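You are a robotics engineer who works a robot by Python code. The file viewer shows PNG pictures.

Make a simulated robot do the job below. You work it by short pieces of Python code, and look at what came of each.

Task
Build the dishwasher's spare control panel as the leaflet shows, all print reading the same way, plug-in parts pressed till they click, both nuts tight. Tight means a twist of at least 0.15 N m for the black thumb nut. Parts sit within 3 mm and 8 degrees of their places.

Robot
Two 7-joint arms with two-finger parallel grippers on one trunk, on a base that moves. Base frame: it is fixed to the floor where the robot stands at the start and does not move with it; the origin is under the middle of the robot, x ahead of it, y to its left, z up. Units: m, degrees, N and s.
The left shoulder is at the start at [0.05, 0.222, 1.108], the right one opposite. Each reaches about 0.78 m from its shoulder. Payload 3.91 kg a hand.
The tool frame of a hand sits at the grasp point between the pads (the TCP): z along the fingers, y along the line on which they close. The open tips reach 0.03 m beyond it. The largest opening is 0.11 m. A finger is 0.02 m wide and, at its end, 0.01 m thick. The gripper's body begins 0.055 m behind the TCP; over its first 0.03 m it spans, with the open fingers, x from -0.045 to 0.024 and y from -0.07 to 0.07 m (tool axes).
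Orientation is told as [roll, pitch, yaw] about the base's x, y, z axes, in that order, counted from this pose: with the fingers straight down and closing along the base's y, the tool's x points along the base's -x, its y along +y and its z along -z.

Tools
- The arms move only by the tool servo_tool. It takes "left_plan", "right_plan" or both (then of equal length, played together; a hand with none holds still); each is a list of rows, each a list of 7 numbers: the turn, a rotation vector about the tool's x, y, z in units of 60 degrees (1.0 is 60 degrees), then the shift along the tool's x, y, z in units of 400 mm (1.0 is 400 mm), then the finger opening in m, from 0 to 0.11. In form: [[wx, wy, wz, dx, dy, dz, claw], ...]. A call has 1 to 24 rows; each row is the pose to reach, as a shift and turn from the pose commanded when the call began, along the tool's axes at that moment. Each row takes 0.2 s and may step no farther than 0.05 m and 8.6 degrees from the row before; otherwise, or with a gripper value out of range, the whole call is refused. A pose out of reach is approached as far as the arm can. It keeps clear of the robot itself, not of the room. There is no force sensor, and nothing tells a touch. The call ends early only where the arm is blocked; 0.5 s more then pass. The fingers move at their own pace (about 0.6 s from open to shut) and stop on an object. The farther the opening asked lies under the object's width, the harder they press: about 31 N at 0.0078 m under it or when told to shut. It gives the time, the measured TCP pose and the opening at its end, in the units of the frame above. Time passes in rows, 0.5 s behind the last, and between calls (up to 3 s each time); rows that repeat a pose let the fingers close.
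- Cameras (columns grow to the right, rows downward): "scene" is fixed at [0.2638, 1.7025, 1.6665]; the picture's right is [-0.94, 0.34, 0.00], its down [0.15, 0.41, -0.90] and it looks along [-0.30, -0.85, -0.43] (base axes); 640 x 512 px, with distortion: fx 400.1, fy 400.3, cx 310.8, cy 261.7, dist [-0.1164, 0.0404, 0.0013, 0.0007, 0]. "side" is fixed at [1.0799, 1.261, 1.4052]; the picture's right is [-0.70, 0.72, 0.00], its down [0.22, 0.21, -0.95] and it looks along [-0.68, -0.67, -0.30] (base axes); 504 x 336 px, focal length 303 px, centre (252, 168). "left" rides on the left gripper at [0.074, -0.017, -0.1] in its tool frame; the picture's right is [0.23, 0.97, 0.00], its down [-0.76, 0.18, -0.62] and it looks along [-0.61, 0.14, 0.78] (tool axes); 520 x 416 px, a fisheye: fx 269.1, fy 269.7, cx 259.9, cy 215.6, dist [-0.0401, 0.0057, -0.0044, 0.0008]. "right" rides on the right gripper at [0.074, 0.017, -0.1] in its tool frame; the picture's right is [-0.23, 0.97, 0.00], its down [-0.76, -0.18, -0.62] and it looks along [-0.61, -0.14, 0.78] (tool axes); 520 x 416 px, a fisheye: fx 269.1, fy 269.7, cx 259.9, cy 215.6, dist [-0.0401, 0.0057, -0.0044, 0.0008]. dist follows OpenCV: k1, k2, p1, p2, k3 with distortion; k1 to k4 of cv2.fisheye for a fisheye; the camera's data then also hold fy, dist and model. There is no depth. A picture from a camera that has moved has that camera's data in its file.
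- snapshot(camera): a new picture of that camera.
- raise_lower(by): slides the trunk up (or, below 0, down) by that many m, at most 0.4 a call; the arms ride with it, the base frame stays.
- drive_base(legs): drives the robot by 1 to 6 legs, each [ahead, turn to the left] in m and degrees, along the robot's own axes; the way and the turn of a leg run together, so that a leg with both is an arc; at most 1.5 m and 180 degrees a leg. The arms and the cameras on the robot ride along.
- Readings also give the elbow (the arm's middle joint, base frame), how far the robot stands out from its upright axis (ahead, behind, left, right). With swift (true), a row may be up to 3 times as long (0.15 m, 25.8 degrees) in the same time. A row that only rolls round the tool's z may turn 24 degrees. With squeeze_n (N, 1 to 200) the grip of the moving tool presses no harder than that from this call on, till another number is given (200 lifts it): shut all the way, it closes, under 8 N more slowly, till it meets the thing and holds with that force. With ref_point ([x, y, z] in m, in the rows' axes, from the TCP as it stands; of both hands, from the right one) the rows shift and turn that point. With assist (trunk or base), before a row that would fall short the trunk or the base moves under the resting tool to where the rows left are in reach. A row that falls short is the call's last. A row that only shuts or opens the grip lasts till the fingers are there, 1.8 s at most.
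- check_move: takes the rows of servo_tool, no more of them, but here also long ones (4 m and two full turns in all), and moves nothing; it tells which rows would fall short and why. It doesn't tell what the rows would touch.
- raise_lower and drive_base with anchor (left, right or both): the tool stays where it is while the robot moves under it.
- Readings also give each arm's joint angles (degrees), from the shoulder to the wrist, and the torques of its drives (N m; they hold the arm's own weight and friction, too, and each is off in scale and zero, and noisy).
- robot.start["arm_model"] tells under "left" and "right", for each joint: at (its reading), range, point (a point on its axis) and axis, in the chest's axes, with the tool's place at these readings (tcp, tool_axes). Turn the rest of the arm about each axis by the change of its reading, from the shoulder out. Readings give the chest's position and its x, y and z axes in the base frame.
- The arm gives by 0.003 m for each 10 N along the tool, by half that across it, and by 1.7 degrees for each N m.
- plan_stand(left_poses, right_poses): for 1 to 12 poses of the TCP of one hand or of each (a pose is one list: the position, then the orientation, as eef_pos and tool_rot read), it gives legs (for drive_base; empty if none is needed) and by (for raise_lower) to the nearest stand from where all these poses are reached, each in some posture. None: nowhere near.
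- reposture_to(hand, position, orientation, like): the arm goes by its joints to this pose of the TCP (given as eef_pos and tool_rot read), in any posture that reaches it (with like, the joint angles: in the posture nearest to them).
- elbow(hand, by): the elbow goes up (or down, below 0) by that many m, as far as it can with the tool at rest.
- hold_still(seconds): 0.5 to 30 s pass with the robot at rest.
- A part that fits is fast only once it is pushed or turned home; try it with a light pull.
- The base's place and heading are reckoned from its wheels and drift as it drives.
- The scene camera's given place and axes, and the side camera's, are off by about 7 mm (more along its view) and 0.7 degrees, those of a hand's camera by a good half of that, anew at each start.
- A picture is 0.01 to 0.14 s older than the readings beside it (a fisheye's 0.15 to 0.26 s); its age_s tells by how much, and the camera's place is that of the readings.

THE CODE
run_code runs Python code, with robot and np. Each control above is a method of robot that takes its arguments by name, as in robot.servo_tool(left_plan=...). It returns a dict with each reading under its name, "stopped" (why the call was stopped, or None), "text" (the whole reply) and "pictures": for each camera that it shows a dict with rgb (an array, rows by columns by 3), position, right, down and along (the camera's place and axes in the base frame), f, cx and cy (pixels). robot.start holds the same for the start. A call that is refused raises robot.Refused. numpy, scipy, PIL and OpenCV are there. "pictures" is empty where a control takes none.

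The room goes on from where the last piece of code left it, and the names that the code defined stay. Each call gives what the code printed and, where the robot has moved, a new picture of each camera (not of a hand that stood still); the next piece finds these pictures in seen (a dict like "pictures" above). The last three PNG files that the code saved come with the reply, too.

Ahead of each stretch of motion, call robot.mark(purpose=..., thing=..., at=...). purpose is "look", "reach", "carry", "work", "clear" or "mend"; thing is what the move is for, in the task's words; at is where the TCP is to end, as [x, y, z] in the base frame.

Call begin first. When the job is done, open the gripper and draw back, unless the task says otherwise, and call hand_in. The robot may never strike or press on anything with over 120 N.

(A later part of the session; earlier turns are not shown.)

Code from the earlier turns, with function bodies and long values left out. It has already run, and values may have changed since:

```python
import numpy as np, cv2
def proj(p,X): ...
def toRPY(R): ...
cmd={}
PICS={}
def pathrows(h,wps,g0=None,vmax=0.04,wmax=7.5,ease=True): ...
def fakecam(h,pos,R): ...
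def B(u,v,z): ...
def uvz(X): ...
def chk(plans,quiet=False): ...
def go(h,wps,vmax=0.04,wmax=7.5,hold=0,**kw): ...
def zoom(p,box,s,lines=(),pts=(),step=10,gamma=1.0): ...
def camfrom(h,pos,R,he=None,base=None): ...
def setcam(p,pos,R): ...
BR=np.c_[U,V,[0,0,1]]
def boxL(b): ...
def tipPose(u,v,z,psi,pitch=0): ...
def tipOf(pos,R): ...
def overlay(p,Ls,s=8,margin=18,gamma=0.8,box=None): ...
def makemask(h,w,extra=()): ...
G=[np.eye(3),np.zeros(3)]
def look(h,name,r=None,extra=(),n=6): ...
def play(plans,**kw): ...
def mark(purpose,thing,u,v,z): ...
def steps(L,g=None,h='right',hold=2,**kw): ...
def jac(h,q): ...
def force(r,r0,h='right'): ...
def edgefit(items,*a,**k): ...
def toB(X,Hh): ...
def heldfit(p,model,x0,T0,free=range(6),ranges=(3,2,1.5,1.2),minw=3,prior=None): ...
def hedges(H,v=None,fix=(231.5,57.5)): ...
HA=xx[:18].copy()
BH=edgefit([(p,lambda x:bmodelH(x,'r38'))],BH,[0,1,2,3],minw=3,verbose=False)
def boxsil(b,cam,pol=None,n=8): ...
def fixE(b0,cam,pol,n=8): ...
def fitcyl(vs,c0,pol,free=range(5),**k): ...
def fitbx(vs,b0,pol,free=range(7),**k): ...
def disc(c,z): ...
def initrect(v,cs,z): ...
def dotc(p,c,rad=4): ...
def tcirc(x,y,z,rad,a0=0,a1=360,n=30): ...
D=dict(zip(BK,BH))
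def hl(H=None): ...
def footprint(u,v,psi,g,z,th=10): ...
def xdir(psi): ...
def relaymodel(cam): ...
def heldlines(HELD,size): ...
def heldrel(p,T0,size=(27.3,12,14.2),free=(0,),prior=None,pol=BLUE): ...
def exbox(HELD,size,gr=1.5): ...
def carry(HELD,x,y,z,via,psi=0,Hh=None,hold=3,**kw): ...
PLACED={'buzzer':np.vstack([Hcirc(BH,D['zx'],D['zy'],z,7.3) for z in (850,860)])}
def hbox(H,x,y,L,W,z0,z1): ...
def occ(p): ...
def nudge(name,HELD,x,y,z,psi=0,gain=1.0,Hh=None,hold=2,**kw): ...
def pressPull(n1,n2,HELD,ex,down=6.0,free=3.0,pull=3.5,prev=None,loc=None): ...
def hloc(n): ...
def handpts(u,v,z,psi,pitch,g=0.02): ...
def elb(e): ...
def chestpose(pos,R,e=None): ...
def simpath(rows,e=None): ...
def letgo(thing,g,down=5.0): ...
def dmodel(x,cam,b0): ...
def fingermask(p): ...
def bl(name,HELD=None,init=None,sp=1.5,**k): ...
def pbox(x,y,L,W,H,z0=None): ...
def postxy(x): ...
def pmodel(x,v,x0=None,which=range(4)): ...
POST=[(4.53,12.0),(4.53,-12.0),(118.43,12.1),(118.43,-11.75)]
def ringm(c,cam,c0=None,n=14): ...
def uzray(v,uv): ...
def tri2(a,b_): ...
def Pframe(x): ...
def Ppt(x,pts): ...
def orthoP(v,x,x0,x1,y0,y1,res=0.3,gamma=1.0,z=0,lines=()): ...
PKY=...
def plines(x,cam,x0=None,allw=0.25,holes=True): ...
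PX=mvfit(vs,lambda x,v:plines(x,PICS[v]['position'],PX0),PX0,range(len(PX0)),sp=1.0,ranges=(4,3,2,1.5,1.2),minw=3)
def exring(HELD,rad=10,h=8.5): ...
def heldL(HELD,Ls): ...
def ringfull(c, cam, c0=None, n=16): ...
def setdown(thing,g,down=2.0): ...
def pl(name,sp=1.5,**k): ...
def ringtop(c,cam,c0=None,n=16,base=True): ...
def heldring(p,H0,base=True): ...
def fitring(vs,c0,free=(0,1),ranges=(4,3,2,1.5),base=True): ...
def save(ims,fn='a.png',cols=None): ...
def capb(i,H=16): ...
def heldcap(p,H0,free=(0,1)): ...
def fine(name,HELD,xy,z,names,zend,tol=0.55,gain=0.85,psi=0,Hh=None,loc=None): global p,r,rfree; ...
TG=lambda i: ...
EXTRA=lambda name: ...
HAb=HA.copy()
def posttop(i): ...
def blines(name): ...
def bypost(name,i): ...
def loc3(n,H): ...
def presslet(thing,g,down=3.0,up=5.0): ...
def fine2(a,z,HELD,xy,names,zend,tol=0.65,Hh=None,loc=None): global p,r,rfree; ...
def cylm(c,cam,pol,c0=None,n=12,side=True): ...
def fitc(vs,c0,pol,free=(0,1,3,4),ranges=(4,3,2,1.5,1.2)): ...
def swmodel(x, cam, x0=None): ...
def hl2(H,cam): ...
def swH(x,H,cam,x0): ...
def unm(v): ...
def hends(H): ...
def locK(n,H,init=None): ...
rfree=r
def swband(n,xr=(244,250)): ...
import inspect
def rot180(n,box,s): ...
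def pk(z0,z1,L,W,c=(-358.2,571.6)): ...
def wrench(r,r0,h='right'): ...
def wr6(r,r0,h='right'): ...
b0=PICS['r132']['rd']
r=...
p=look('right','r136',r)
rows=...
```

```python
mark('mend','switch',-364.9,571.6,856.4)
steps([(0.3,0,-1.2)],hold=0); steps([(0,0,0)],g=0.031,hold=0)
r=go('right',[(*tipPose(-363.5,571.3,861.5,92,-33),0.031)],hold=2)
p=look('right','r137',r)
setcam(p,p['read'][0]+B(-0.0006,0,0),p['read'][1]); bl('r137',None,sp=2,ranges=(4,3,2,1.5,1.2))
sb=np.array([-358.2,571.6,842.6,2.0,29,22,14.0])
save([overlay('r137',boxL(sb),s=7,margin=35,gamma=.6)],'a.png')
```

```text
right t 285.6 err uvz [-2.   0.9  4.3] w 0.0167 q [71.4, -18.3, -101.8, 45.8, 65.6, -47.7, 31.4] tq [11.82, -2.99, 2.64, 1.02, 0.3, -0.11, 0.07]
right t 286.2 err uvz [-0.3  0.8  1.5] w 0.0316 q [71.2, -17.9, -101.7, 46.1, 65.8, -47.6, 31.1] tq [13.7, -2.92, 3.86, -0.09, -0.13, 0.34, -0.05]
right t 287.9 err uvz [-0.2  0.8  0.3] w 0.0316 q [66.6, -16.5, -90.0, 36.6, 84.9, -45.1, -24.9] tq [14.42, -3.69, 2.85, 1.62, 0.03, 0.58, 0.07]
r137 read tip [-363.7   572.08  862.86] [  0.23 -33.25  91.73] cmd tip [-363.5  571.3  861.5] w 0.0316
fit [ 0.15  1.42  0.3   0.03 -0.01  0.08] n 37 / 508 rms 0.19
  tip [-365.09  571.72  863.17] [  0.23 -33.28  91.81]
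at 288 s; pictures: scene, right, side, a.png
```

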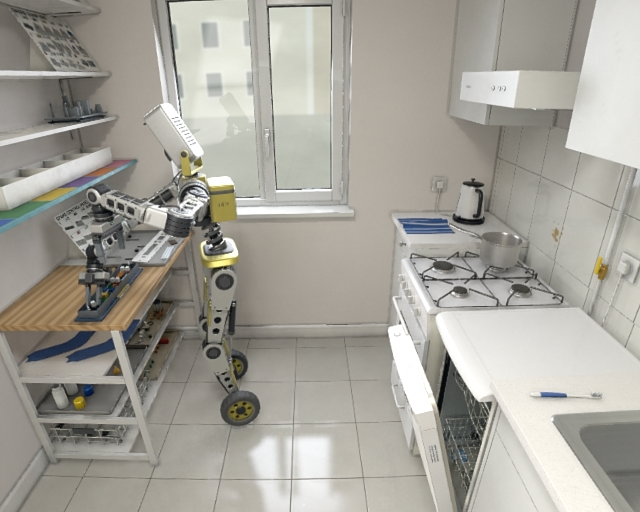

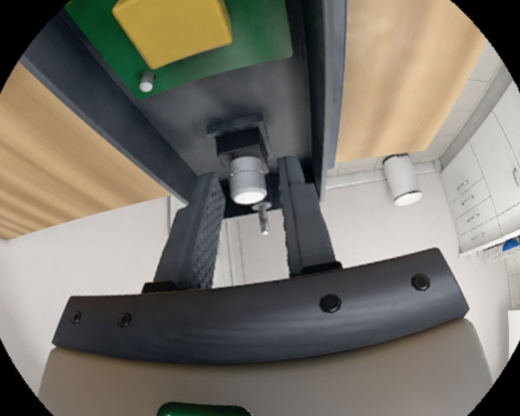

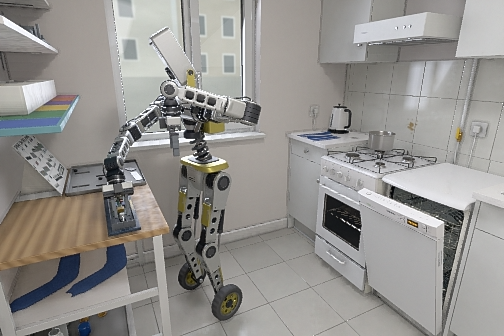

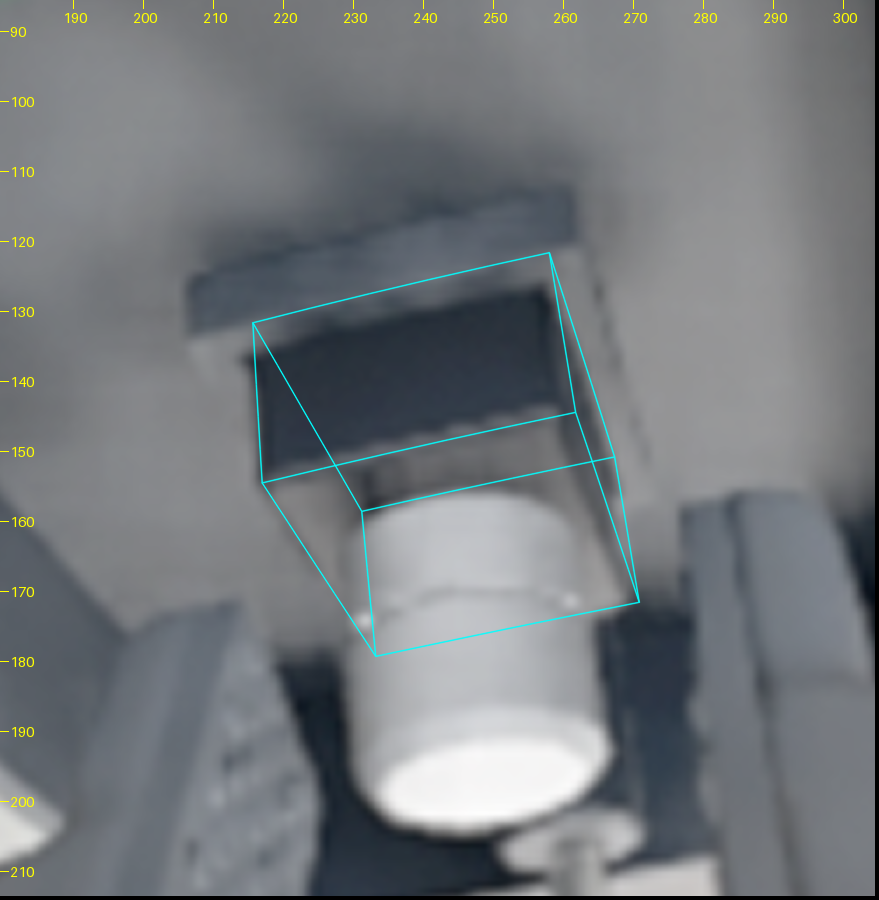

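```python
r=steps([(0,0.2,-3.5),(0,0.2,-7.3)],hold=1)
r=steps([(0,0,0)],g=0.0,hold=1)
p=look('right','r138',r)
setcam(p,p['read'][0]+B(-0.0006,0,0),p['read'][1]); bl('r138',None,sp=2,ranges=(4,3,2,1.5,1.2))
print(force(r,PICS['r137']['rd']))
save([overlay('r138',boxL(sb),s=7,margin=35,gamma=.6)],'a.png')
```

```text
right t 288.6 err uvz [-1.5 -0.4  0.8] w 0.0316 q [65.6, -17.2, -89.8, 34.7, 85.0, -44.5, -26.4] tq [14.4, -3.68, 3.18, 1.54, 0.14, 0.53, -0.02]
right t 289.4 err uvz [-1.3 -0.1  0.7] w 0.0207 q [65.8, -17.7, -89.8, 34.0, 85.0, -45.0, -26.5] tq [14.48, -4.69, 2.88, 1.63, 0.27, 0.5, 0.04]
r138 read tip [-364.26  571.63  855.3 ] [  0.16 -32.74  91.68] cmd tip [-363.5  571.5  854.2] w 0.0207
fit [ 0.31  0.62 -0.04  0.07 -0.02  0.15] n 40 / 508 rms 0.21
  tip [-364.97  571.66  855.28] [  0.17 -32.81  91.82]
[ 0.2 -1.3  0.9]
at 289 s; pictures: scene, right, side, a.png
```

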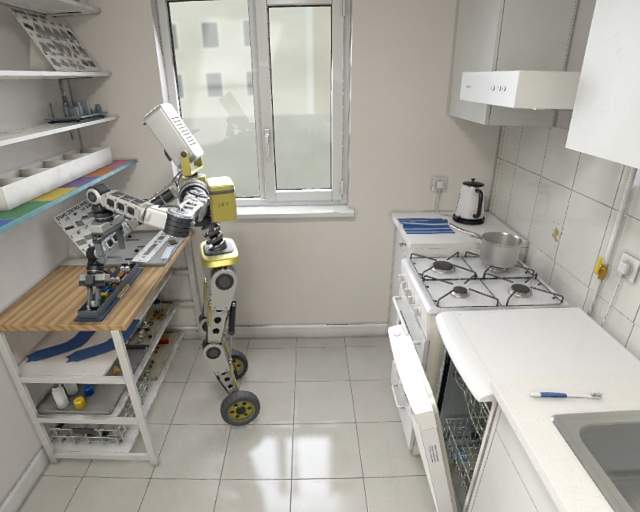

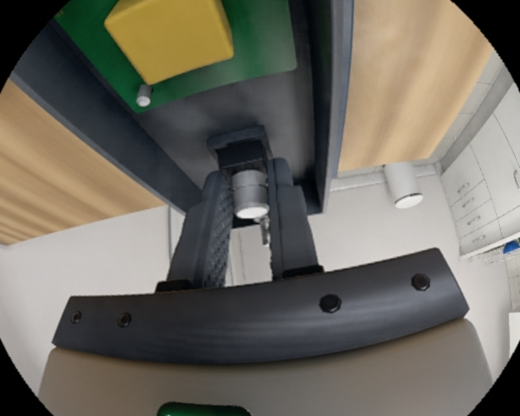

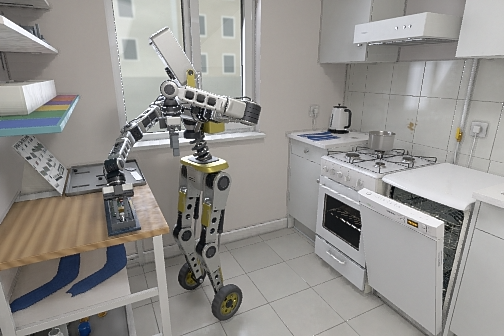

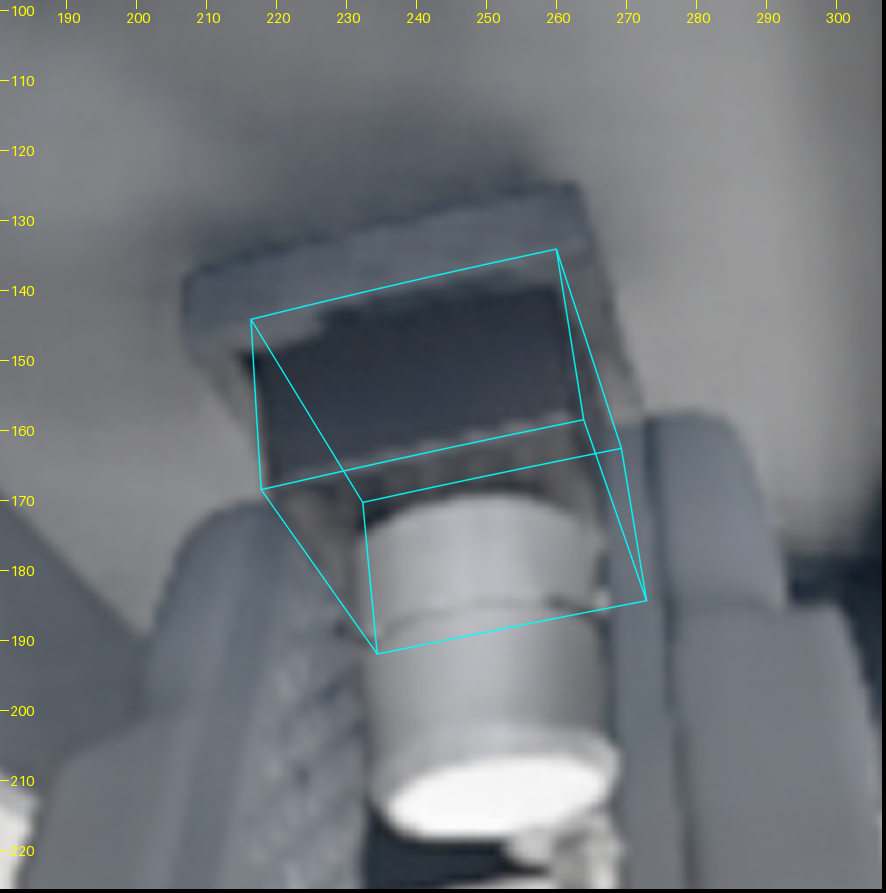

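```python
mark('work','switch',-364.9,571.6,855)
t0=tipOf(*cmd['right'])
rows=[(*tipPose(t0[0]+du,t0[1]+dv,t0[2]+dz,92,-33+dp),0.0) for du,dv,dz,dp in((0.3,0.1,-3.5,0.1),(0.8,0.1,-7,0.3),(1.2,0.1,-10.5,0.5))]
rows+=[rows[-1]]*2
r=play({'right':rows})
p=look('right','r139',r)
setcam(p,p['read'][0]+B(-0.0006,0,0),p['read'][1]); bl('r139',None,sp=2,ranges=(4,3,2,1.5,1.2))
print(force(r,PICS['r137']['rd']))
save([zoom(n,(190,110,300,230),6,gamma=.6) for n in ('r138','r139')],'a.png')
```

```text
right t 290.5 err uvz [-1.4  1.5  9.9] w 0.0207 q [65.4, -18.5, -89.1, 32.1, 85.5, -44.9, -28.3] tq [8.18, -2.58, 0.24, -0.07, -0.31, 0.18, -0.05]
r139 read tip [-364.1   572.84  854.52] [  0.17 -33.03  91.8 ] cmd tip [-362.3  571.6  843.7] w 0.0207
fit [-0.35  0.96 -0.4   0.09 -0.03  0.13] n 45 / 508 rms 0.23
  tip [-364.93  572.14  854.15] [  0.17 -33.13  91.93]
[ -6.4   1.6 -16.2]
at 291 s; pictures: scene, side, a.png
```

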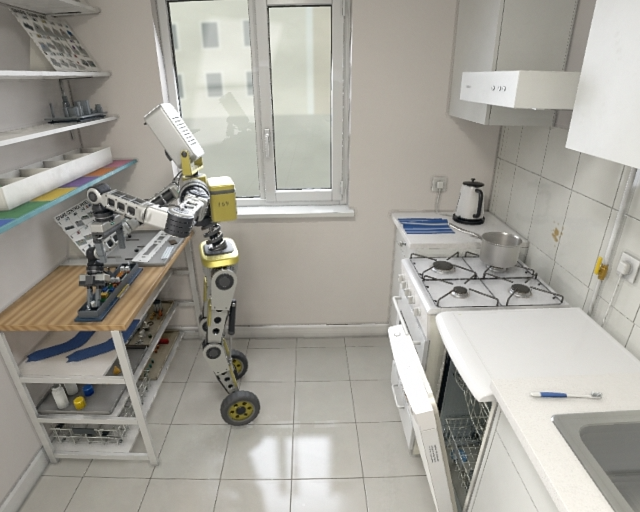

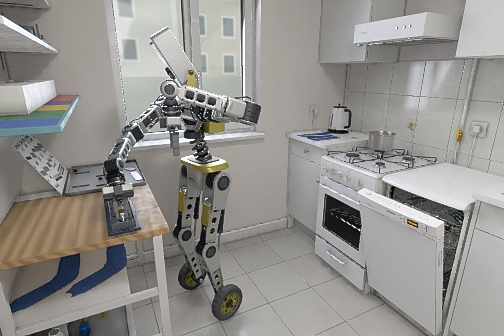

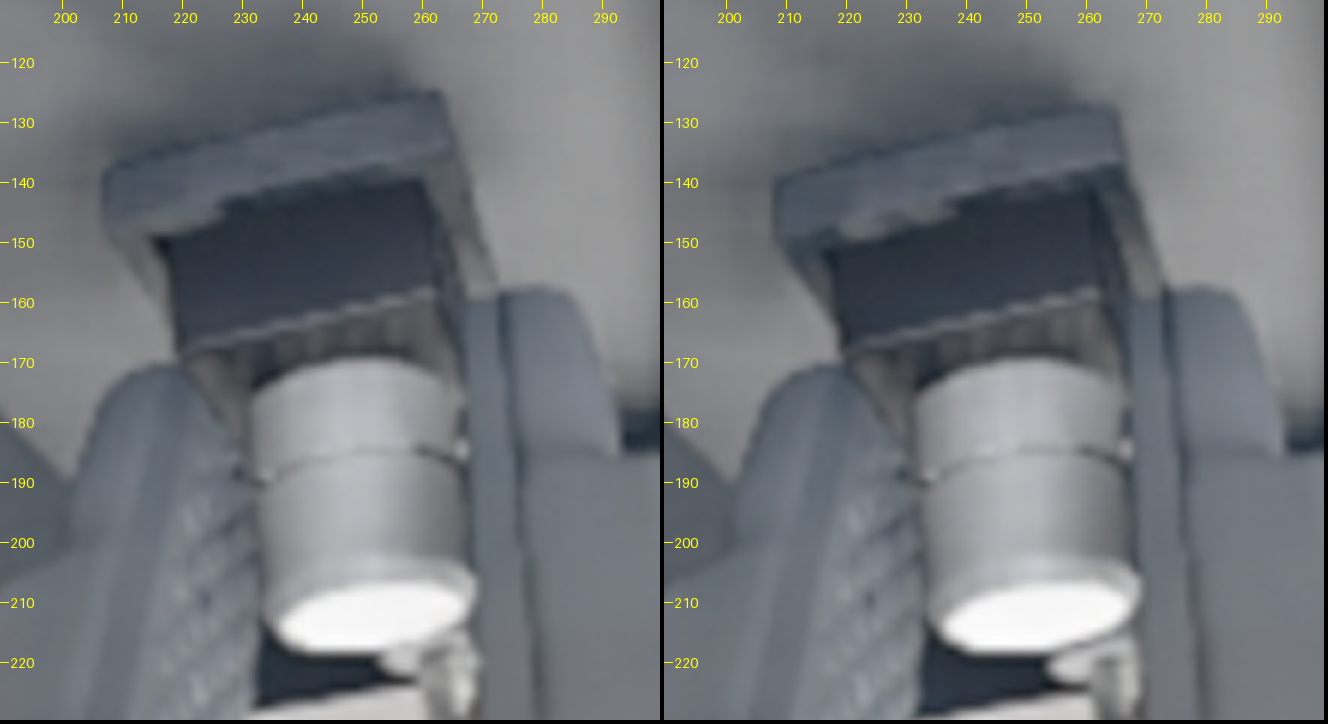

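```python
rows=[(*tipPose(u,v,z,92,-33+dp),0.0) for u,v,z,dp in((-362.8,571.7,848.5,0.25),(-363.4,571.8,852.5,0))]
r=play({'right':rows})
r=steps([(0,0,0)]*4+[(0,0,2.0),(0,0,4.0)],hold=2,squeeze_n=1.0)
p=look('right','r140',r)
setcam(p,p['read'][0]+B(-0.0006,0,0),p['read'][1]); bl('r140',None,sp=2,ranges=(4,3,2,1.5,1.2))
print(force(r,PICS['r137']['rd']))
save([zoom(n,(190,110,300,230),5.5,gamma=.6) for n in ('r138','r139','r140')],'a.png')
```

```text
right t 291.2 err uvz [-0.4  1.3  1.1] w 0.0207 q [65.5, -17.6, -89.3, 33.9, 84.8, -44.9, -27.0] tq [14.4, -3.54, 3.14, 1.84, 0.12, 0.75, 0.01]
right t 293.0 err uvz [-1.3  1.7 -0.6] w 0.0219 q [65.8, -18.0, -89.2, 33.5, 84.8, -45.4, -26.8] tq [16.29, -4.03, 3.76, 2.11, 0.33, 1.01, -0.04]
r140 read tip [-364.49  573.11  856.97] [  0.2  -32.75  91.65] cmd tip [-363.4  571.8  856.5] w 0.0219
fit [-0.47  1.18 -0.58  0.07 -0.02  0.15] n 40 / 508 rms 0.19
  tip [-365.46  572.22  856.41] [  0.2  -32.82  91.8 ]
[0.1 0.1 4.2]
at 293 s; pictures: scene, side, a.png
```

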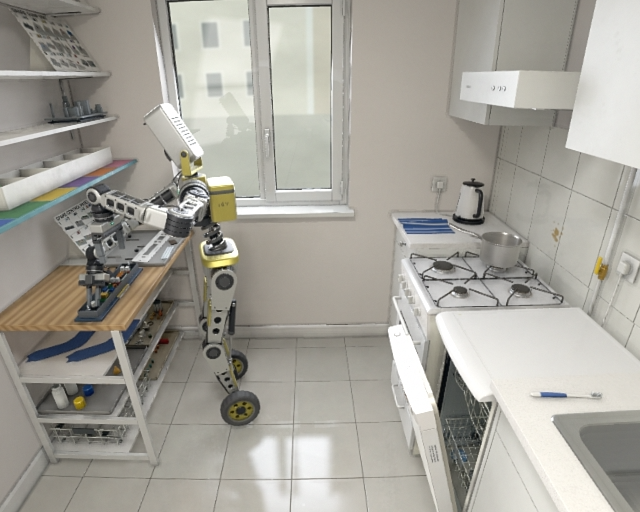

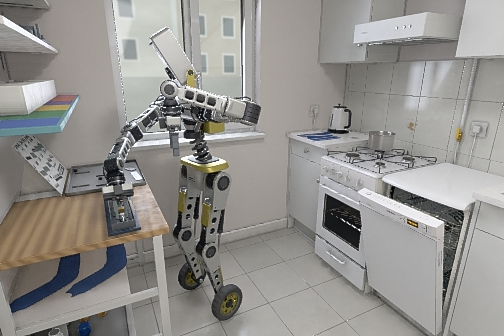

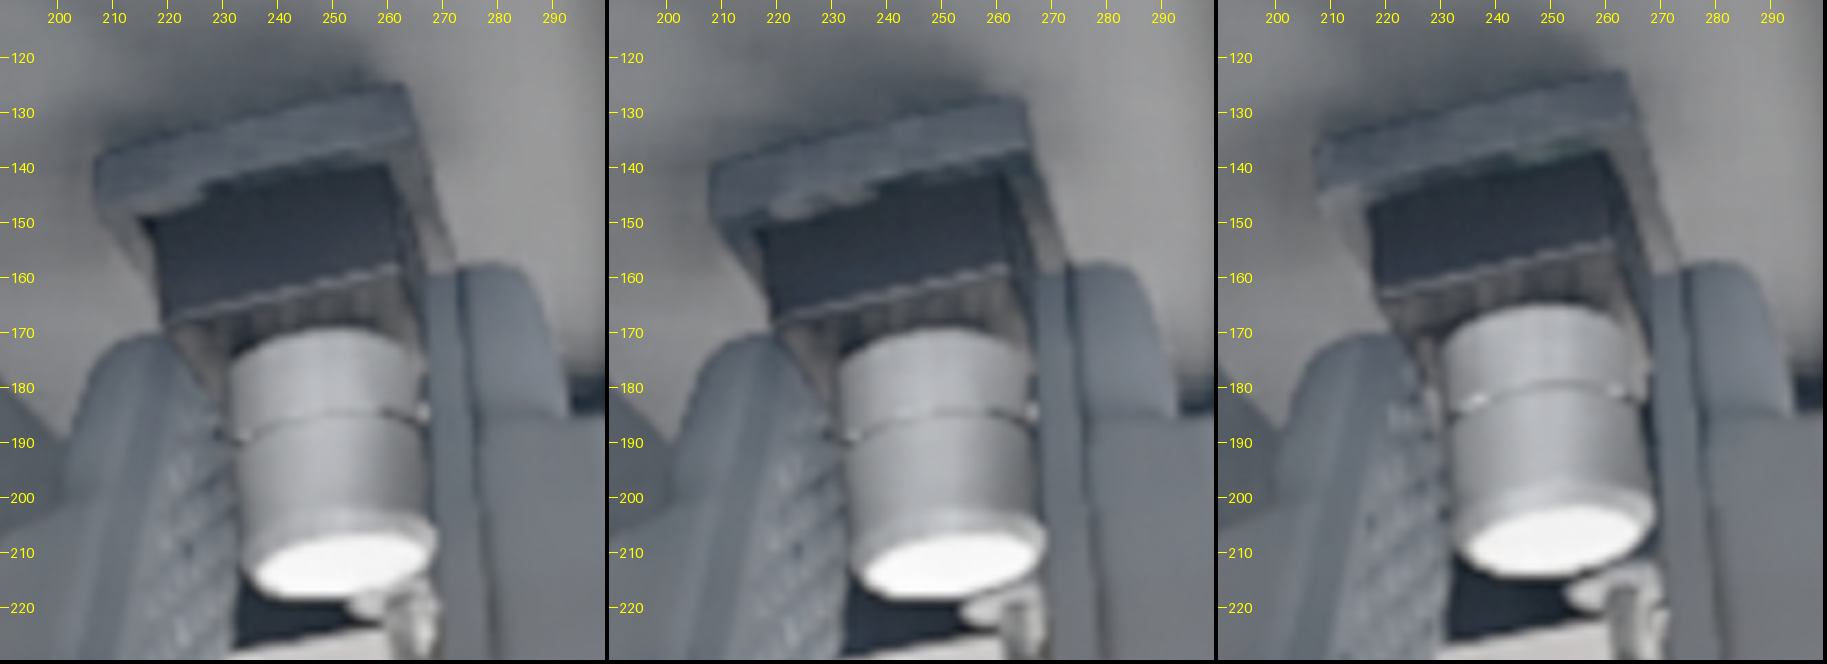

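```python
for i in range(84,121):
    n='r%d'%i; p=PICS[n]; rd=p['rd']
    print(n,rd['t'],'cmd',tipOf(*p['cmd']).round(1),'true',tipOf(*p['pose']).round(1),(toRPY(p['pose'][1])+[0,0,20]).round(1),'w',p['w'],'tq',rd['right_joint torques'][:4])
```

```text
r84 184.6 cmd [415.8 678.1 829.1] true [416.3 679.6 829.5] [-0.   0.2 -0.3] w 0.0155 tq [7.53, 1.2, 5.19, -0.82]
r85 188.3 cmd [-32.6 572.1 870. ] true [-35.6 573.6 869.8] [-0.3  0.1  2.1] w 0.0155 tq [13.52, 0.34, 5.46, -0.23]
r86 189.0 cmd [-30.7 571.  866.9] true [-33.2 574.  866.6] [ 0.3 -0.   2.1] w 0.0155 tq [12.54, 0.09, 5.69, -0.24]
r87 190.9 cmd [-30.1 569.3 850.1] true [-31.9 571.1 852.1] [ 0.5 -0.2  2.2] w 0.0155 tq [11.07, 0.44, 3.97, 0.26]
r88 194.8 cmd [218.6 660.4 860. ] true [219.1 661.6 862.5] [ -0.2  -0.1 -13. ] w 0.0246 tq [10.2, 0.83, 5.61, -0.17]
r89 196.8 cmd [216.9 659.7 833.8] true [218.5 662.6 835. ] [ -0.2  -0.1 -14. ] w 0.017 tq [10.12, 1.21, 5.46, -0.27]
r90 200.1 cmd [-147.2  592.8  876. ] true [-147.4  593.6  876.6] [-0.3  0.2  2. ] w 0.017 tq [14.83, 0.23, 5.37, -0.36]
r91 200.8 cmd [-146.9  592.2  871.4] true [-148.   593.7  872.7] [ 0.  -0.1  1.9] w 0.017 tq [14.65, -0.65, 5.31, -0.83]
r92 201.5 cmd [-146.   591.4  870.4] true [-146.7  593.7  871.3] [-0.  -0.1  1.9] w 0.017 tq [14.69, 0.23, 5.25, -0.42]
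r93 203.0 cmd [-146.3  590.3  864.4] true [-146.5  592.1  864.7] [ 0.  -0.1  2. ] w 0.017 tq [15.11, -0.51, 5.08, -0.51]
r94 204.1 cmd [-146.3  590.5  854.9] true [-146.5  592.   864. ] [ 0.1 -0.2  1.9] w 0.017 tq [9.11, -0.74, 1.13, -0.71]
r95 206.2 cmd [-146.3  590.5  867.2] true [-146.6  592.3  869.1] [-0.  -0.1  2. ] w 0.0179 tq [14.9, -0.53, 5.14, -0.59]
r96 208.2 cmd [-146.6  591.   862.7] true [-146.8  592.1  864.6] [ 0.  -0.1  1.9] w 0.0169 tq [15.04, 0.23, 5.41, -0.4]
r97 209.7 cmd [-146.6  591.   846.7] true [-147.1  592.   864. ] [ 0.1 -0.4  1.9] w 0.0169 tq [2.92, -0.85, -2.44, -0.78]
r98 211.8 cmd [-146.6  591.   866. ] true [-146.6  592.   866.2] [-0.1 -0.3  1.9] w 0.0178 tq [14.73, -0.58, 5.44, 0.64]
r99 216.1 cmd [174.9 687.4 860. ] true [175.3 688.4 858.2] [ 0.2  0.1 68.9] w 0.0229 tq [11.38, 0.01, 5.55, -0.45]
r100 218.0 cmd [174.5 685.9 838.4] true [174.8 687.1 838.3] [-0.3 -0.  70.2] w 0.0169 tq [11.46, 1.06, 5.27, -0.33]
r101 221.3 cmd [-145.5  567.5  879.3] true [-148.2  569.5  879.8] [-0.2 -0.1  2. ] w 0.0169 tq [15.0, 0.44, 5.44, -0.49]
r102 222.0 cmd [-143.9  565.9  875.1] true [-145.5  568.5  876.4] [-0.2  0.3  2. ] w 0.0169 tq [14.08, -0.28, 5.32, -0.79]
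r103 223.5 cmd [-144.2  564.9  868.1] true [-145.5  567.5  868.9] [-0.1  0.3  2.1] w 0.0169 tq [13.97, 0.39, 5.15, -0.54]
r104 224.2 cmd [-144.2  564.9  861.1] true [-145.3  567.3  868.2] [0.1 0.1 2. ] w 0.0169 tq [9.7, -0.28, 1.63, -0.18]
r105 228.2 cmd [-144.1  564.5 1006.3] true [-145.1  565.3 1007.6] [-0.   0.1  1.9] w 0.0229 tq [15.04, 0.42, 5.65, -0.55]
r106 230.8 cmd [104. 450. 860.] true [106.1 448.5 861.9] [ 0.1  0.3 19.8] w 0.02 tq [8.36, 0.74, 3.35, 2.14]
r107 232.1 cmd [100.1 451.7 835.1] true [100.  451.1 837.9] [-0.1 -0.1 17.4] w 0.02 tq [7.95, 1.04, 3.27, 2.35]
r108 233.1 cmd [100.1 451.7 835.1] true [ 99.6 451.4 837.6] [-0.1 -0.1 17.4] w 0.0139 tq [8.19, 0.91, 3.06, 2.36]
r109 236.4 cmd [-42.2 595.1 878.6] true [-44.4 596.5 881.4] [ 0.1  0.1 92. ] w 0.0139 tq [13.45, -0.59, 5.1, -0.22]
r110 237.4 cmd [-40.6 594.1 872.1] true [-41.8 595.5 874.9] [-0.   0.1 92. ] w 0.0139 tq [13.36, -0.56, 5.09, -0.26]
r111 238.9 cmd [-40.9 594.  862.9] true [-41.7 595.2 866.5] [-0.1  0.2 91.9] w 0.0139 tq [11.72, -0.35, 3.79, -0.09]
r112 242.6 cmd [ 95.7 611.7 860. ] true [ 95.9 612.1 861.7] [ 0.   0.  95.2] w 0.0238 tq [12.1, 0.23, 4.84, 0.38]
r113 244.7 cmd [ 94.6 611.1 835.1] true [ 95.2 612.1 836.2] [ 0.1  0.1 97.3] w 0.0169 tq [11.82, 1.3, 4.54, 0.29]
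r114 248.6 cmd [-32.4 572.4 877.2] true [-35.2 574.3 878.7] [0.  0.2 2.3] w 0.0169 tq [13.61, 0.6, 5.17, 0.42]
r115 249.5 cmd [-30.4 570.  872. ] true [-32.8 571.4 874.2] [0.  0.2 2.4] w 0.0169 tq [12.98, 0.35, 4.97, 0.26]
r116 251.0 cmd [-29.7 570.7 864.5] true [-31.9 572.2 867.1] [0.1 0.2 2.3] w 0.0169 tq [12.87, -0.03, 4.92, 0.46]
r117 251.9 cmd [-29.7 570.7 857.5] true [-32.  571.8 866.2] [0.  0.2 2.3] w 0.0169 tq [9.18, -0.43, 2.25, -0.16]
r118 256.0 cmd [104.7 662.8 861. ] true [105.7 663.1 861.3] [ -0.2 -28.9  62. ] w 0.025 tq [9.62, 1.55, 4.85, 0.59]
r119 257.9 cmd [104.6 662.3 837.5] true [104.8 662.7 837.9] [  0.2 -29.3  61.8] w 0.0165 tq [10.03, 1.94, 4.85, 0.6]
r120 261.7 cmd [-360.1  572.4  883. ] true [-361.6  573.3  887.2] [  0.4 -29.2  61.8] w 0.0165 tq [14.83, -2.11, 3.82, 0.23]
at 293 s; pictures: none, as the robot has not moved
```

```python
def vis(p,X):
    d=(X-p['position']); dist=np.linalg.norm(d); c=d@p['along']/dist
    uv=proj(p,X[None])[0]
    ok=c>0.4 and 5<uv[0]<515 and 5<uv[1]<410 and np.hypot(uv[0]-260,uv[1]-208)<275 and p.get('mask',np.full((416,520),255))[int(uv[1]),int(uv[0])]>0
    return ok,dist*1e3
for nm,X in (('smallwin',Ppt(PX,(104,0,0))[0]),('longwinR',Ppt(PX,(10,0,0))[0]),('longwinL',Ppt(PX,(-130,0,0))[0]),('strip',B(.235,.465,.828)),('pane',B(.384,.488,.83))):
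    L=[(round(vis(p,X)[1]),n) for n,p in PICS.items() if 'pose' in p and vis(p,X)[0]]
    print(nm,sorted(L)[:10])
print(dict(zip(PKY,np.round(PX,2))))
```

```text
smallwin [(131, 'r84'), (152, 'r83'), (178, 'r62'), (190, 'r7'), (198, 'r61'), (241, 'r4'), (260, 'r5'), (302, 'r88'), (434, 'r25'), (529, 'r0')]
longwinR [(156, 'r40'), (178, 'r39'), (210, 'r89'), (214, 'r4'), (225, 'r88'), (251, 'r62'), (266, 'r61'), (301, 'r5'), (344, 'r107'), (344, 'r108')]
longwinL [(125, 'r74'), (128, 'r89'), (144, 'r100'), (149, 'r73'), (154, 'r88'), (163, 'r99'), (259, 'r25'), (271, 'r106'), (284, 'r8'), (304, 'r87')]
strip [(208, 'r107'), (208, 'r108'), (219, 'r106'), (289, 'r25'), (356, 'r5'), (457, 'r0'), (501, 'r105'), (509, 'l1')]
pane [(255, 'r5'), (389, 'r25'), (475, 'r0')]
{'u': np.float64(339.05), 'v': np.float64(578.66), 'z': np.float64(834.19), 'psi': np.float64(0.26), 'tilt': np.float64(6.62), 'pitch': np.float64(-0.04), 'L': np.float64(441.8), 'W': np.float64(83.84), 'l0': np.float64(-134.18), 'l1': np.float64(17.6), 'ly': np.float64(14.88), 's0': np.float64(74.57), 's1': np.float64(134.24), 'sy': np.float64(16.89), 'q1': np.float64(47.58), 'q2': np.float64(161.25), 'qy': np.float64(11.96), 'qL': np.float64(20.55), 'qW': np.float64(17.62), 'rx': np.float64(-165.46), 'rr': np.float64(10.12), 'hx': np.float64(207.02), 'hr': np.float64(3.5)}
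at 293 s; pictures: none, as the robot has not moved
```

```python
save([orthoP('r84',PX,20,200,-50,50,res=0.2),orthoP('r62',PX,20,200,-50,50,res=0.2),orthoP('r40',PX,-90,90,-50,50,res=0.2),orthoP('r4',PX,-20,160,-50,50,res=0.2),orthoP('r74',PX,-230,-50,-50,50,res=0.2),orthoP('r89',PX,-230,-50,-50,50,res=0.2)],'a.png',2)
save([PICS[n]['rgb'] for n in ['r107','r25','r5','r7']],'b.png',2)
```

```text
at 293 s; pictures: a.png, b.png
```

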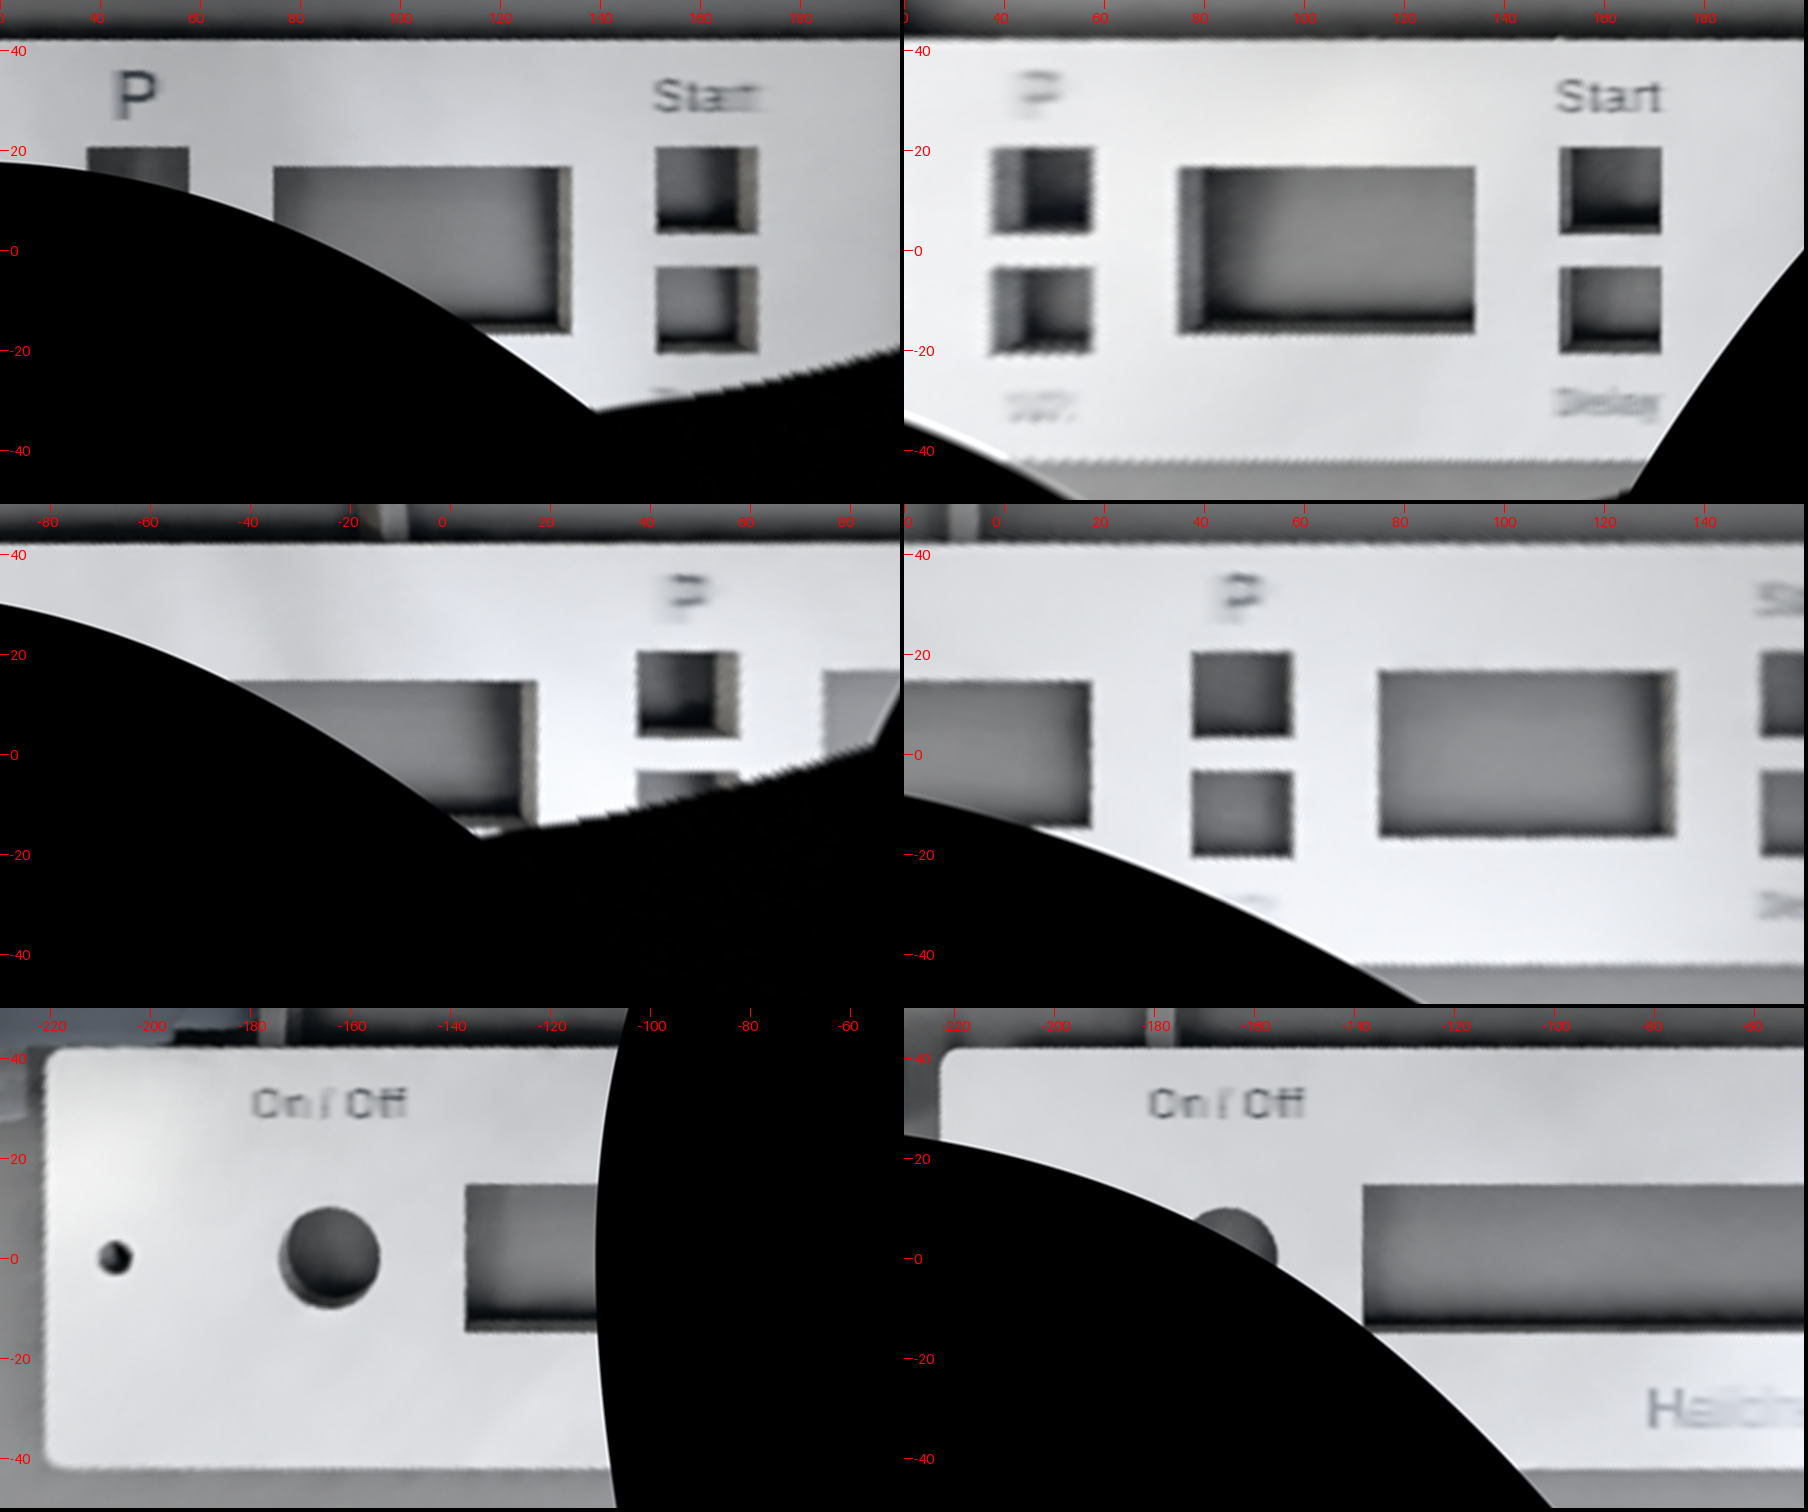

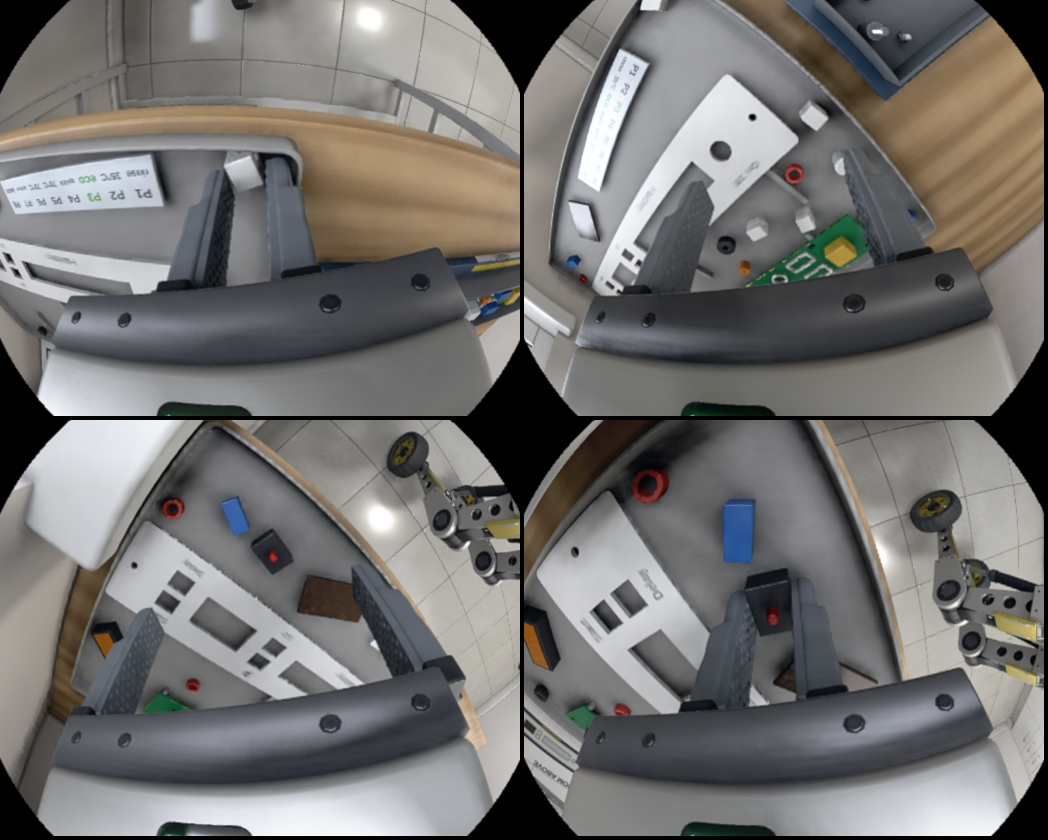

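```python
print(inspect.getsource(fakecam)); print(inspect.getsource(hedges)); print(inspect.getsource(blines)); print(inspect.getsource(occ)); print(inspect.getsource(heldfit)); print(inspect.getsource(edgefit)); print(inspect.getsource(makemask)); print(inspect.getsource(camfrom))
print(HA,HAb,BH); print(D); print(PLACED); print(POST)
```

```text
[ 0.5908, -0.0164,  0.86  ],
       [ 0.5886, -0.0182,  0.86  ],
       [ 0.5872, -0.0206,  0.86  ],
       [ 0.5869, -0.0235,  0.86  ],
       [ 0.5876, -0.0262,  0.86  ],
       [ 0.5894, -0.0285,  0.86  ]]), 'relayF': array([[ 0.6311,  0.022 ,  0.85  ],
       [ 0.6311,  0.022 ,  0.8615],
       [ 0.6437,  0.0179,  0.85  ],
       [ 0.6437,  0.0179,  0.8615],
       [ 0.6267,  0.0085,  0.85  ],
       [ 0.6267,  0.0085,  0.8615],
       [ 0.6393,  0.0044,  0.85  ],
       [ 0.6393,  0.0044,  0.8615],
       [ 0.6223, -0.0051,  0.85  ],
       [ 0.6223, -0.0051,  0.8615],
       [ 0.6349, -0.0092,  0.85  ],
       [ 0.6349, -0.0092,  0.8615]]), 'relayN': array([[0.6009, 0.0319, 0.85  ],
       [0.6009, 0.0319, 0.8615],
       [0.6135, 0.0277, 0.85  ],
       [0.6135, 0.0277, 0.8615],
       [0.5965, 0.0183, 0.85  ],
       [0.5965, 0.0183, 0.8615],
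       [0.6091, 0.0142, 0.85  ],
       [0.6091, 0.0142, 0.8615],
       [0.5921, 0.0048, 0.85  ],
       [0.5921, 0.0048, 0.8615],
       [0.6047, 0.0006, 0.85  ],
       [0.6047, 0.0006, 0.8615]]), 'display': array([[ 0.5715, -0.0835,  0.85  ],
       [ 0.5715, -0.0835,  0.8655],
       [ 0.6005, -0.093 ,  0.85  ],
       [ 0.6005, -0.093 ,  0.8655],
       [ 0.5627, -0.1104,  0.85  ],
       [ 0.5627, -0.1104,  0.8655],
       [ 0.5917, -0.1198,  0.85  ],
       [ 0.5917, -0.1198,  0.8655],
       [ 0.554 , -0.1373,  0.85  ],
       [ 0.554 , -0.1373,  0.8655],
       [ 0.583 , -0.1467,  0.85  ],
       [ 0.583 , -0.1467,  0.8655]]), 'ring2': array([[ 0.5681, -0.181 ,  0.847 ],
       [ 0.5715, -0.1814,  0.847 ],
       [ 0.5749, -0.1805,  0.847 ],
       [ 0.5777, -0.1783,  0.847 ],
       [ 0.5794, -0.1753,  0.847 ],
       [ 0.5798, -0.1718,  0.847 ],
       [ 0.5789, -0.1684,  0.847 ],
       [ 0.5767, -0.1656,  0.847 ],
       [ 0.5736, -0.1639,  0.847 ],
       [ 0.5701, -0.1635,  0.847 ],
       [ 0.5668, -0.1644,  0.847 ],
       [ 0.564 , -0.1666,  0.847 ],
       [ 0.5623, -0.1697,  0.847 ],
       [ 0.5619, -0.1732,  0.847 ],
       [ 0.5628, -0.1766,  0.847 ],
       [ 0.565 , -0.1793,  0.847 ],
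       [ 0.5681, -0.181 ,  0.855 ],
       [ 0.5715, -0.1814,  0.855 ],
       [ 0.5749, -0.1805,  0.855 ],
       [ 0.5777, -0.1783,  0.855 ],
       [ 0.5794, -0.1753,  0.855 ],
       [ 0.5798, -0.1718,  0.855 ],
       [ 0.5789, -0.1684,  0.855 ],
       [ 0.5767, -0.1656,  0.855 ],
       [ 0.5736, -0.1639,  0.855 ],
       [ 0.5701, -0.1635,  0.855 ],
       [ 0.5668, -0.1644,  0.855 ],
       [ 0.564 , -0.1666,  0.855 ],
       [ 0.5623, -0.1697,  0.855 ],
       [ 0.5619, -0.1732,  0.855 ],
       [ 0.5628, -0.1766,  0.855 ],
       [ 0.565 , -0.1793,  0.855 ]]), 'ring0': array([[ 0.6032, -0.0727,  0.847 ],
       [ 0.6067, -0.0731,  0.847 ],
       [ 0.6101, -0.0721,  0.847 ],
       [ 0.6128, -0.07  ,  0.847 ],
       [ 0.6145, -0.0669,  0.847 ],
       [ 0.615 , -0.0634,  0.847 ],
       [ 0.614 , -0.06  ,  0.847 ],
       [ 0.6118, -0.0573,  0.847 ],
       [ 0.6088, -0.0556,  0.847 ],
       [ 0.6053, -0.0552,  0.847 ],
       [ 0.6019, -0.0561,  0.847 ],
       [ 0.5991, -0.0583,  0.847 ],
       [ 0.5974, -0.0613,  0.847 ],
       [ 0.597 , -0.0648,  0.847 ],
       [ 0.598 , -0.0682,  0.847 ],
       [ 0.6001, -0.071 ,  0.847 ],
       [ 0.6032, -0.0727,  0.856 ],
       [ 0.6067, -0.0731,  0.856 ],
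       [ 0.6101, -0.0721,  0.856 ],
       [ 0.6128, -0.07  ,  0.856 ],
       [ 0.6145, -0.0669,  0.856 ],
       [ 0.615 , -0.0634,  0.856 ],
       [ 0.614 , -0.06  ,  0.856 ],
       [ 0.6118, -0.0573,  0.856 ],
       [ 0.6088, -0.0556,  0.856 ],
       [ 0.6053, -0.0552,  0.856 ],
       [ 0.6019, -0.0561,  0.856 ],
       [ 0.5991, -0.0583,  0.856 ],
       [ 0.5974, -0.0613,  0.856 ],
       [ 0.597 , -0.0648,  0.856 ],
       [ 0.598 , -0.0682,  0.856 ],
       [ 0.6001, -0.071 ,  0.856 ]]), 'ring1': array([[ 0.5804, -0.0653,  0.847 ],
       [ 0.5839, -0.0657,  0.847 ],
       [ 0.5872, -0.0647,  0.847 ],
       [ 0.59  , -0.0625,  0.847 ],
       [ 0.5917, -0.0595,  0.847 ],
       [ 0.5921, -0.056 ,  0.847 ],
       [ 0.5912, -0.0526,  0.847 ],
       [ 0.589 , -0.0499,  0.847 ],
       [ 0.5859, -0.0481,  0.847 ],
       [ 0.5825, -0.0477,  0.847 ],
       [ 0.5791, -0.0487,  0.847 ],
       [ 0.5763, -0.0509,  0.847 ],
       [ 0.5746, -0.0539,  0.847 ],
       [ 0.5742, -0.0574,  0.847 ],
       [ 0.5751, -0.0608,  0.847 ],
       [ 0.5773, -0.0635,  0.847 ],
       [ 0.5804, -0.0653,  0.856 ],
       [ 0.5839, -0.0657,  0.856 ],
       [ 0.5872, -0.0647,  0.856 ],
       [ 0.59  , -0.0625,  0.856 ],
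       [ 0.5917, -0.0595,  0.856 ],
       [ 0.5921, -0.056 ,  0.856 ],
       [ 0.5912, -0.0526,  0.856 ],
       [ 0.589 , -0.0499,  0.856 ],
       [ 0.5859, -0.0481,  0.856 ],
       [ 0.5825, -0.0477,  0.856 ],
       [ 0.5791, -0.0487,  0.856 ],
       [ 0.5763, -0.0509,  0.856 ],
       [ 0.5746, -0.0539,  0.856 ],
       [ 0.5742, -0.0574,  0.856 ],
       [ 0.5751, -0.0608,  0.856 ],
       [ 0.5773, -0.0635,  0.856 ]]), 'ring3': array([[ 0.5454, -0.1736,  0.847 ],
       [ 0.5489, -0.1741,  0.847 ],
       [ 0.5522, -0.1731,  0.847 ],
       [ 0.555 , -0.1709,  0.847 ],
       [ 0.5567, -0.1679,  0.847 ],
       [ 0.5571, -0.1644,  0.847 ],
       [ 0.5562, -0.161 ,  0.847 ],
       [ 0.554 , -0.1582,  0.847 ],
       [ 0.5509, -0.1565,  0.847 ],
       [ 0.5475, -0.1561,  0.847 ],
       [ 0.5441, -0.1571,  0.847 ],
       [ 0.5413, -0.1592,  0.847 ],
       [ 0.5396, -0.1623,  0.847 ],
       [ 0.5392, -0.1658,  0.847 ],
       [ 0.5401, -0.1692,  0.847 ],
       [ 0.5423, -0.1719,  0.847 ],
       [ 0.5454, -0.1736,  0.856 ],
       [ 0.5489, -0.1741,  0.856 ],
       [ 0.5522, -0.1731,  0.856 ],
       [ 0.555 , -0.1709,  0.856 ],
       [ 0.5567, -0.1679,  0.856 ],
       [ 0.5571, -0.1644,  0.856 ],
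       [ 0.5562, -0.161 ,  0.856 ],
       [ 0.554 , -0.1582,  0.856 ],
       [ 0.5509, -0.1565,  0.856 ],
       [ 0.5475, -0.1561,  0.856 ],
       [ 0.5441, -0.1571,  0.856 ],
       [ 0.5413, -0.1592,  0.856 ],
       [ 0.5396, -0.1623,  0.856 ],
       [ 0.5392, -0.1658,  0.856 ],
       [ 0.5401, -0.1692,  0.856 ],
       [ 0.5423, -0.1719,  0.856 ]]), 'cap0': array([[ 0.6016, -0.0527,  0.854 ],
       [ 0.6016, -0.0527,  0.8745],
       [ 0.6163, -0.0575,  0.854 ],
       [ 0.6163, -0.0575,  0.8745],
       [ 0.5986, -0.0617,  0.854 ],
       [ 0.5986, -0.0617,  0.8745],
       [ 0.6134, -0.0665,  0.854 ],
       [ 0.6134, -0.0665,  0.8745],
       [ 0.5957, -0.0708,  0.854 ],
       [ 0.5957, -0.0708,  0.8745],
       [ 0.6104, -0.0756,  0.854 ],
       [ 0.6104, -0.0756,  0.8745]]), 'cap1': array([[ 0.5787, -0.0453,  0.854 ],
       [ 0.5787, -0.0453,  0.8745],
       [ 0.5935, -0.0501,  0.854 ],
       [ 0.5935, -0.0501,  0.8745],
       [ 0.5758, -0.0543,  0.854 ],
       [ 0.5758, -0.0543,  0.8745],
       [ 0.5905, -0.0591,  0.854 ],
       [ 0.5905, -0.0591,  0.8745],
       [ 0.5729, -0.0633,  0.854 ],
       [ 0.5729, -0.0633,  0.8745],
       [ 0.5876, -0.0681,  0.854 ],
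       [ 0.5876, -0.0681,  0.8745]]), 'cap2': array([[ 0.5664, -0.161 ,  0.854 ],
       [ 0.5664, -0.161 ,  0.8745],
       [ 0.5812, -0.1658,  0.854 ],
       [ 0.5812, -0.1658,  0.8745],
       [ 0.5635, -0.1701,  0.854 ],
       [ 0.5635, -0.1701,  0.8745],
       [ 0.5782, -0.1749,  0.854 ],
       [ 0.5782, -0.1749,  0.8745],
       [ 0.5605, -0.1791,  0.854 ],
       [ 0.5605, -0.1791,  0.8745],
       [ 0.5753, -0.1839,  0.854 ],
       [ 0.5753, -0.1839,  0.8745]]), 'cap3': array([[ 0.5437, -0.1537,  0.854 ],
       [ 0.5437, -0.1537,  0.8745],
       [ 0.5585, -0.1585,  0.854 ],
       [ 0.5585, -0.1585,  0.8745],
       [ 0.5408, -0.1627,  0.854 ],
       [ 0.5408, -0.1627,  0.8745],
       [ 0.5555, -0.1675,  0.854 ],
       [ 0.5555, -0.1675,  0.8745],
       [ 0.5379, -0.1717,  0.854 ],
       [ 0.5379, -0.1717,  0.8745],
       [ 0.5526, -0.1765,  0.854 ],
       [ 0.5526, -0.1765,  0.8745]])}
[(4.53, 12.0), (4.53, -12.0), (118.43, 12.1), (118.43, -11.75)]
at 293 s; pictures: none, as the robot has not moved
```

```python
print(HA,HAb,BH)
for k,v in PLACED.items():
    a=np.array([toB(x,HAb) for x in v]); print(k,a.min(0).round(1),a.max(0).round(1))
```

```text
[-194.1387  577.4414    2.0252  437.9982   77.789   865.3156  865.4073  842.2131   43.1159  143.3008   21.8848  851.7809  835.6128   60.0108  -54.4571
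  -46.7104  207.4009  883.1859] [-194.8387  577.9414    2.0252  437.9982   77.789   865.3156  865.4073  842.2131   43.1159  143.3008   21.8848  851.7809  835.6128   60.0108  -54.4571
  -46.7104  207.4009  883.1859] [-151.1149  579.2202    1.9808  846.7572  304.7005   64.243     3.7031    1.5527  -70.9244   15.8777   32.5405   17.6117  -31.0045  -12.0216    9.4621
   61.9227    0.4416   60.5916   34.7992 -117.8792   -1.063    24.9929   24.8386   14.2271  -31.9261   16.3281   75.6497  -24.1462   40.9833  -24.2191
    0.5   ]
buzzer [  5.4 -19.6 850. ] [ 20.  -5. 860.]
relayF [-41.4   9.  850. ] [-12.9  22.3 861.5]
relayN [-41.5 -22.8 850. ] [-12.9  -9.4 861.5]
display [ 77.4 -15.1 850. ] [133.9  15.4 865.5]
ring2 [153.2   2.7 847. ] [171.2  20.7 855. ]
ring0 [ 39.3   2.7 847. ] [ 57.3  20.7 856. ]
ring1 [ 39.3 -21.3 847. ] [ 57.3  -3.3 856. ]
ring3 [153.2 -21.1 847. ] [171.2  -3.1 856. ]
cap0 [ 38.8   4.  854. ] [ 57.8  19.5 874.5]
cap1 [ 38.8 -20.  854. ] [ 57.8  -4.5 874.5]
cap2 [152.7   4.  854. ] [171.7  19.5 874.5]
cap3 [152.7 -19.9 854. ] [171.7  -4.4 874.5]
at 293 s; pictures: none, as the robot has not moved
```

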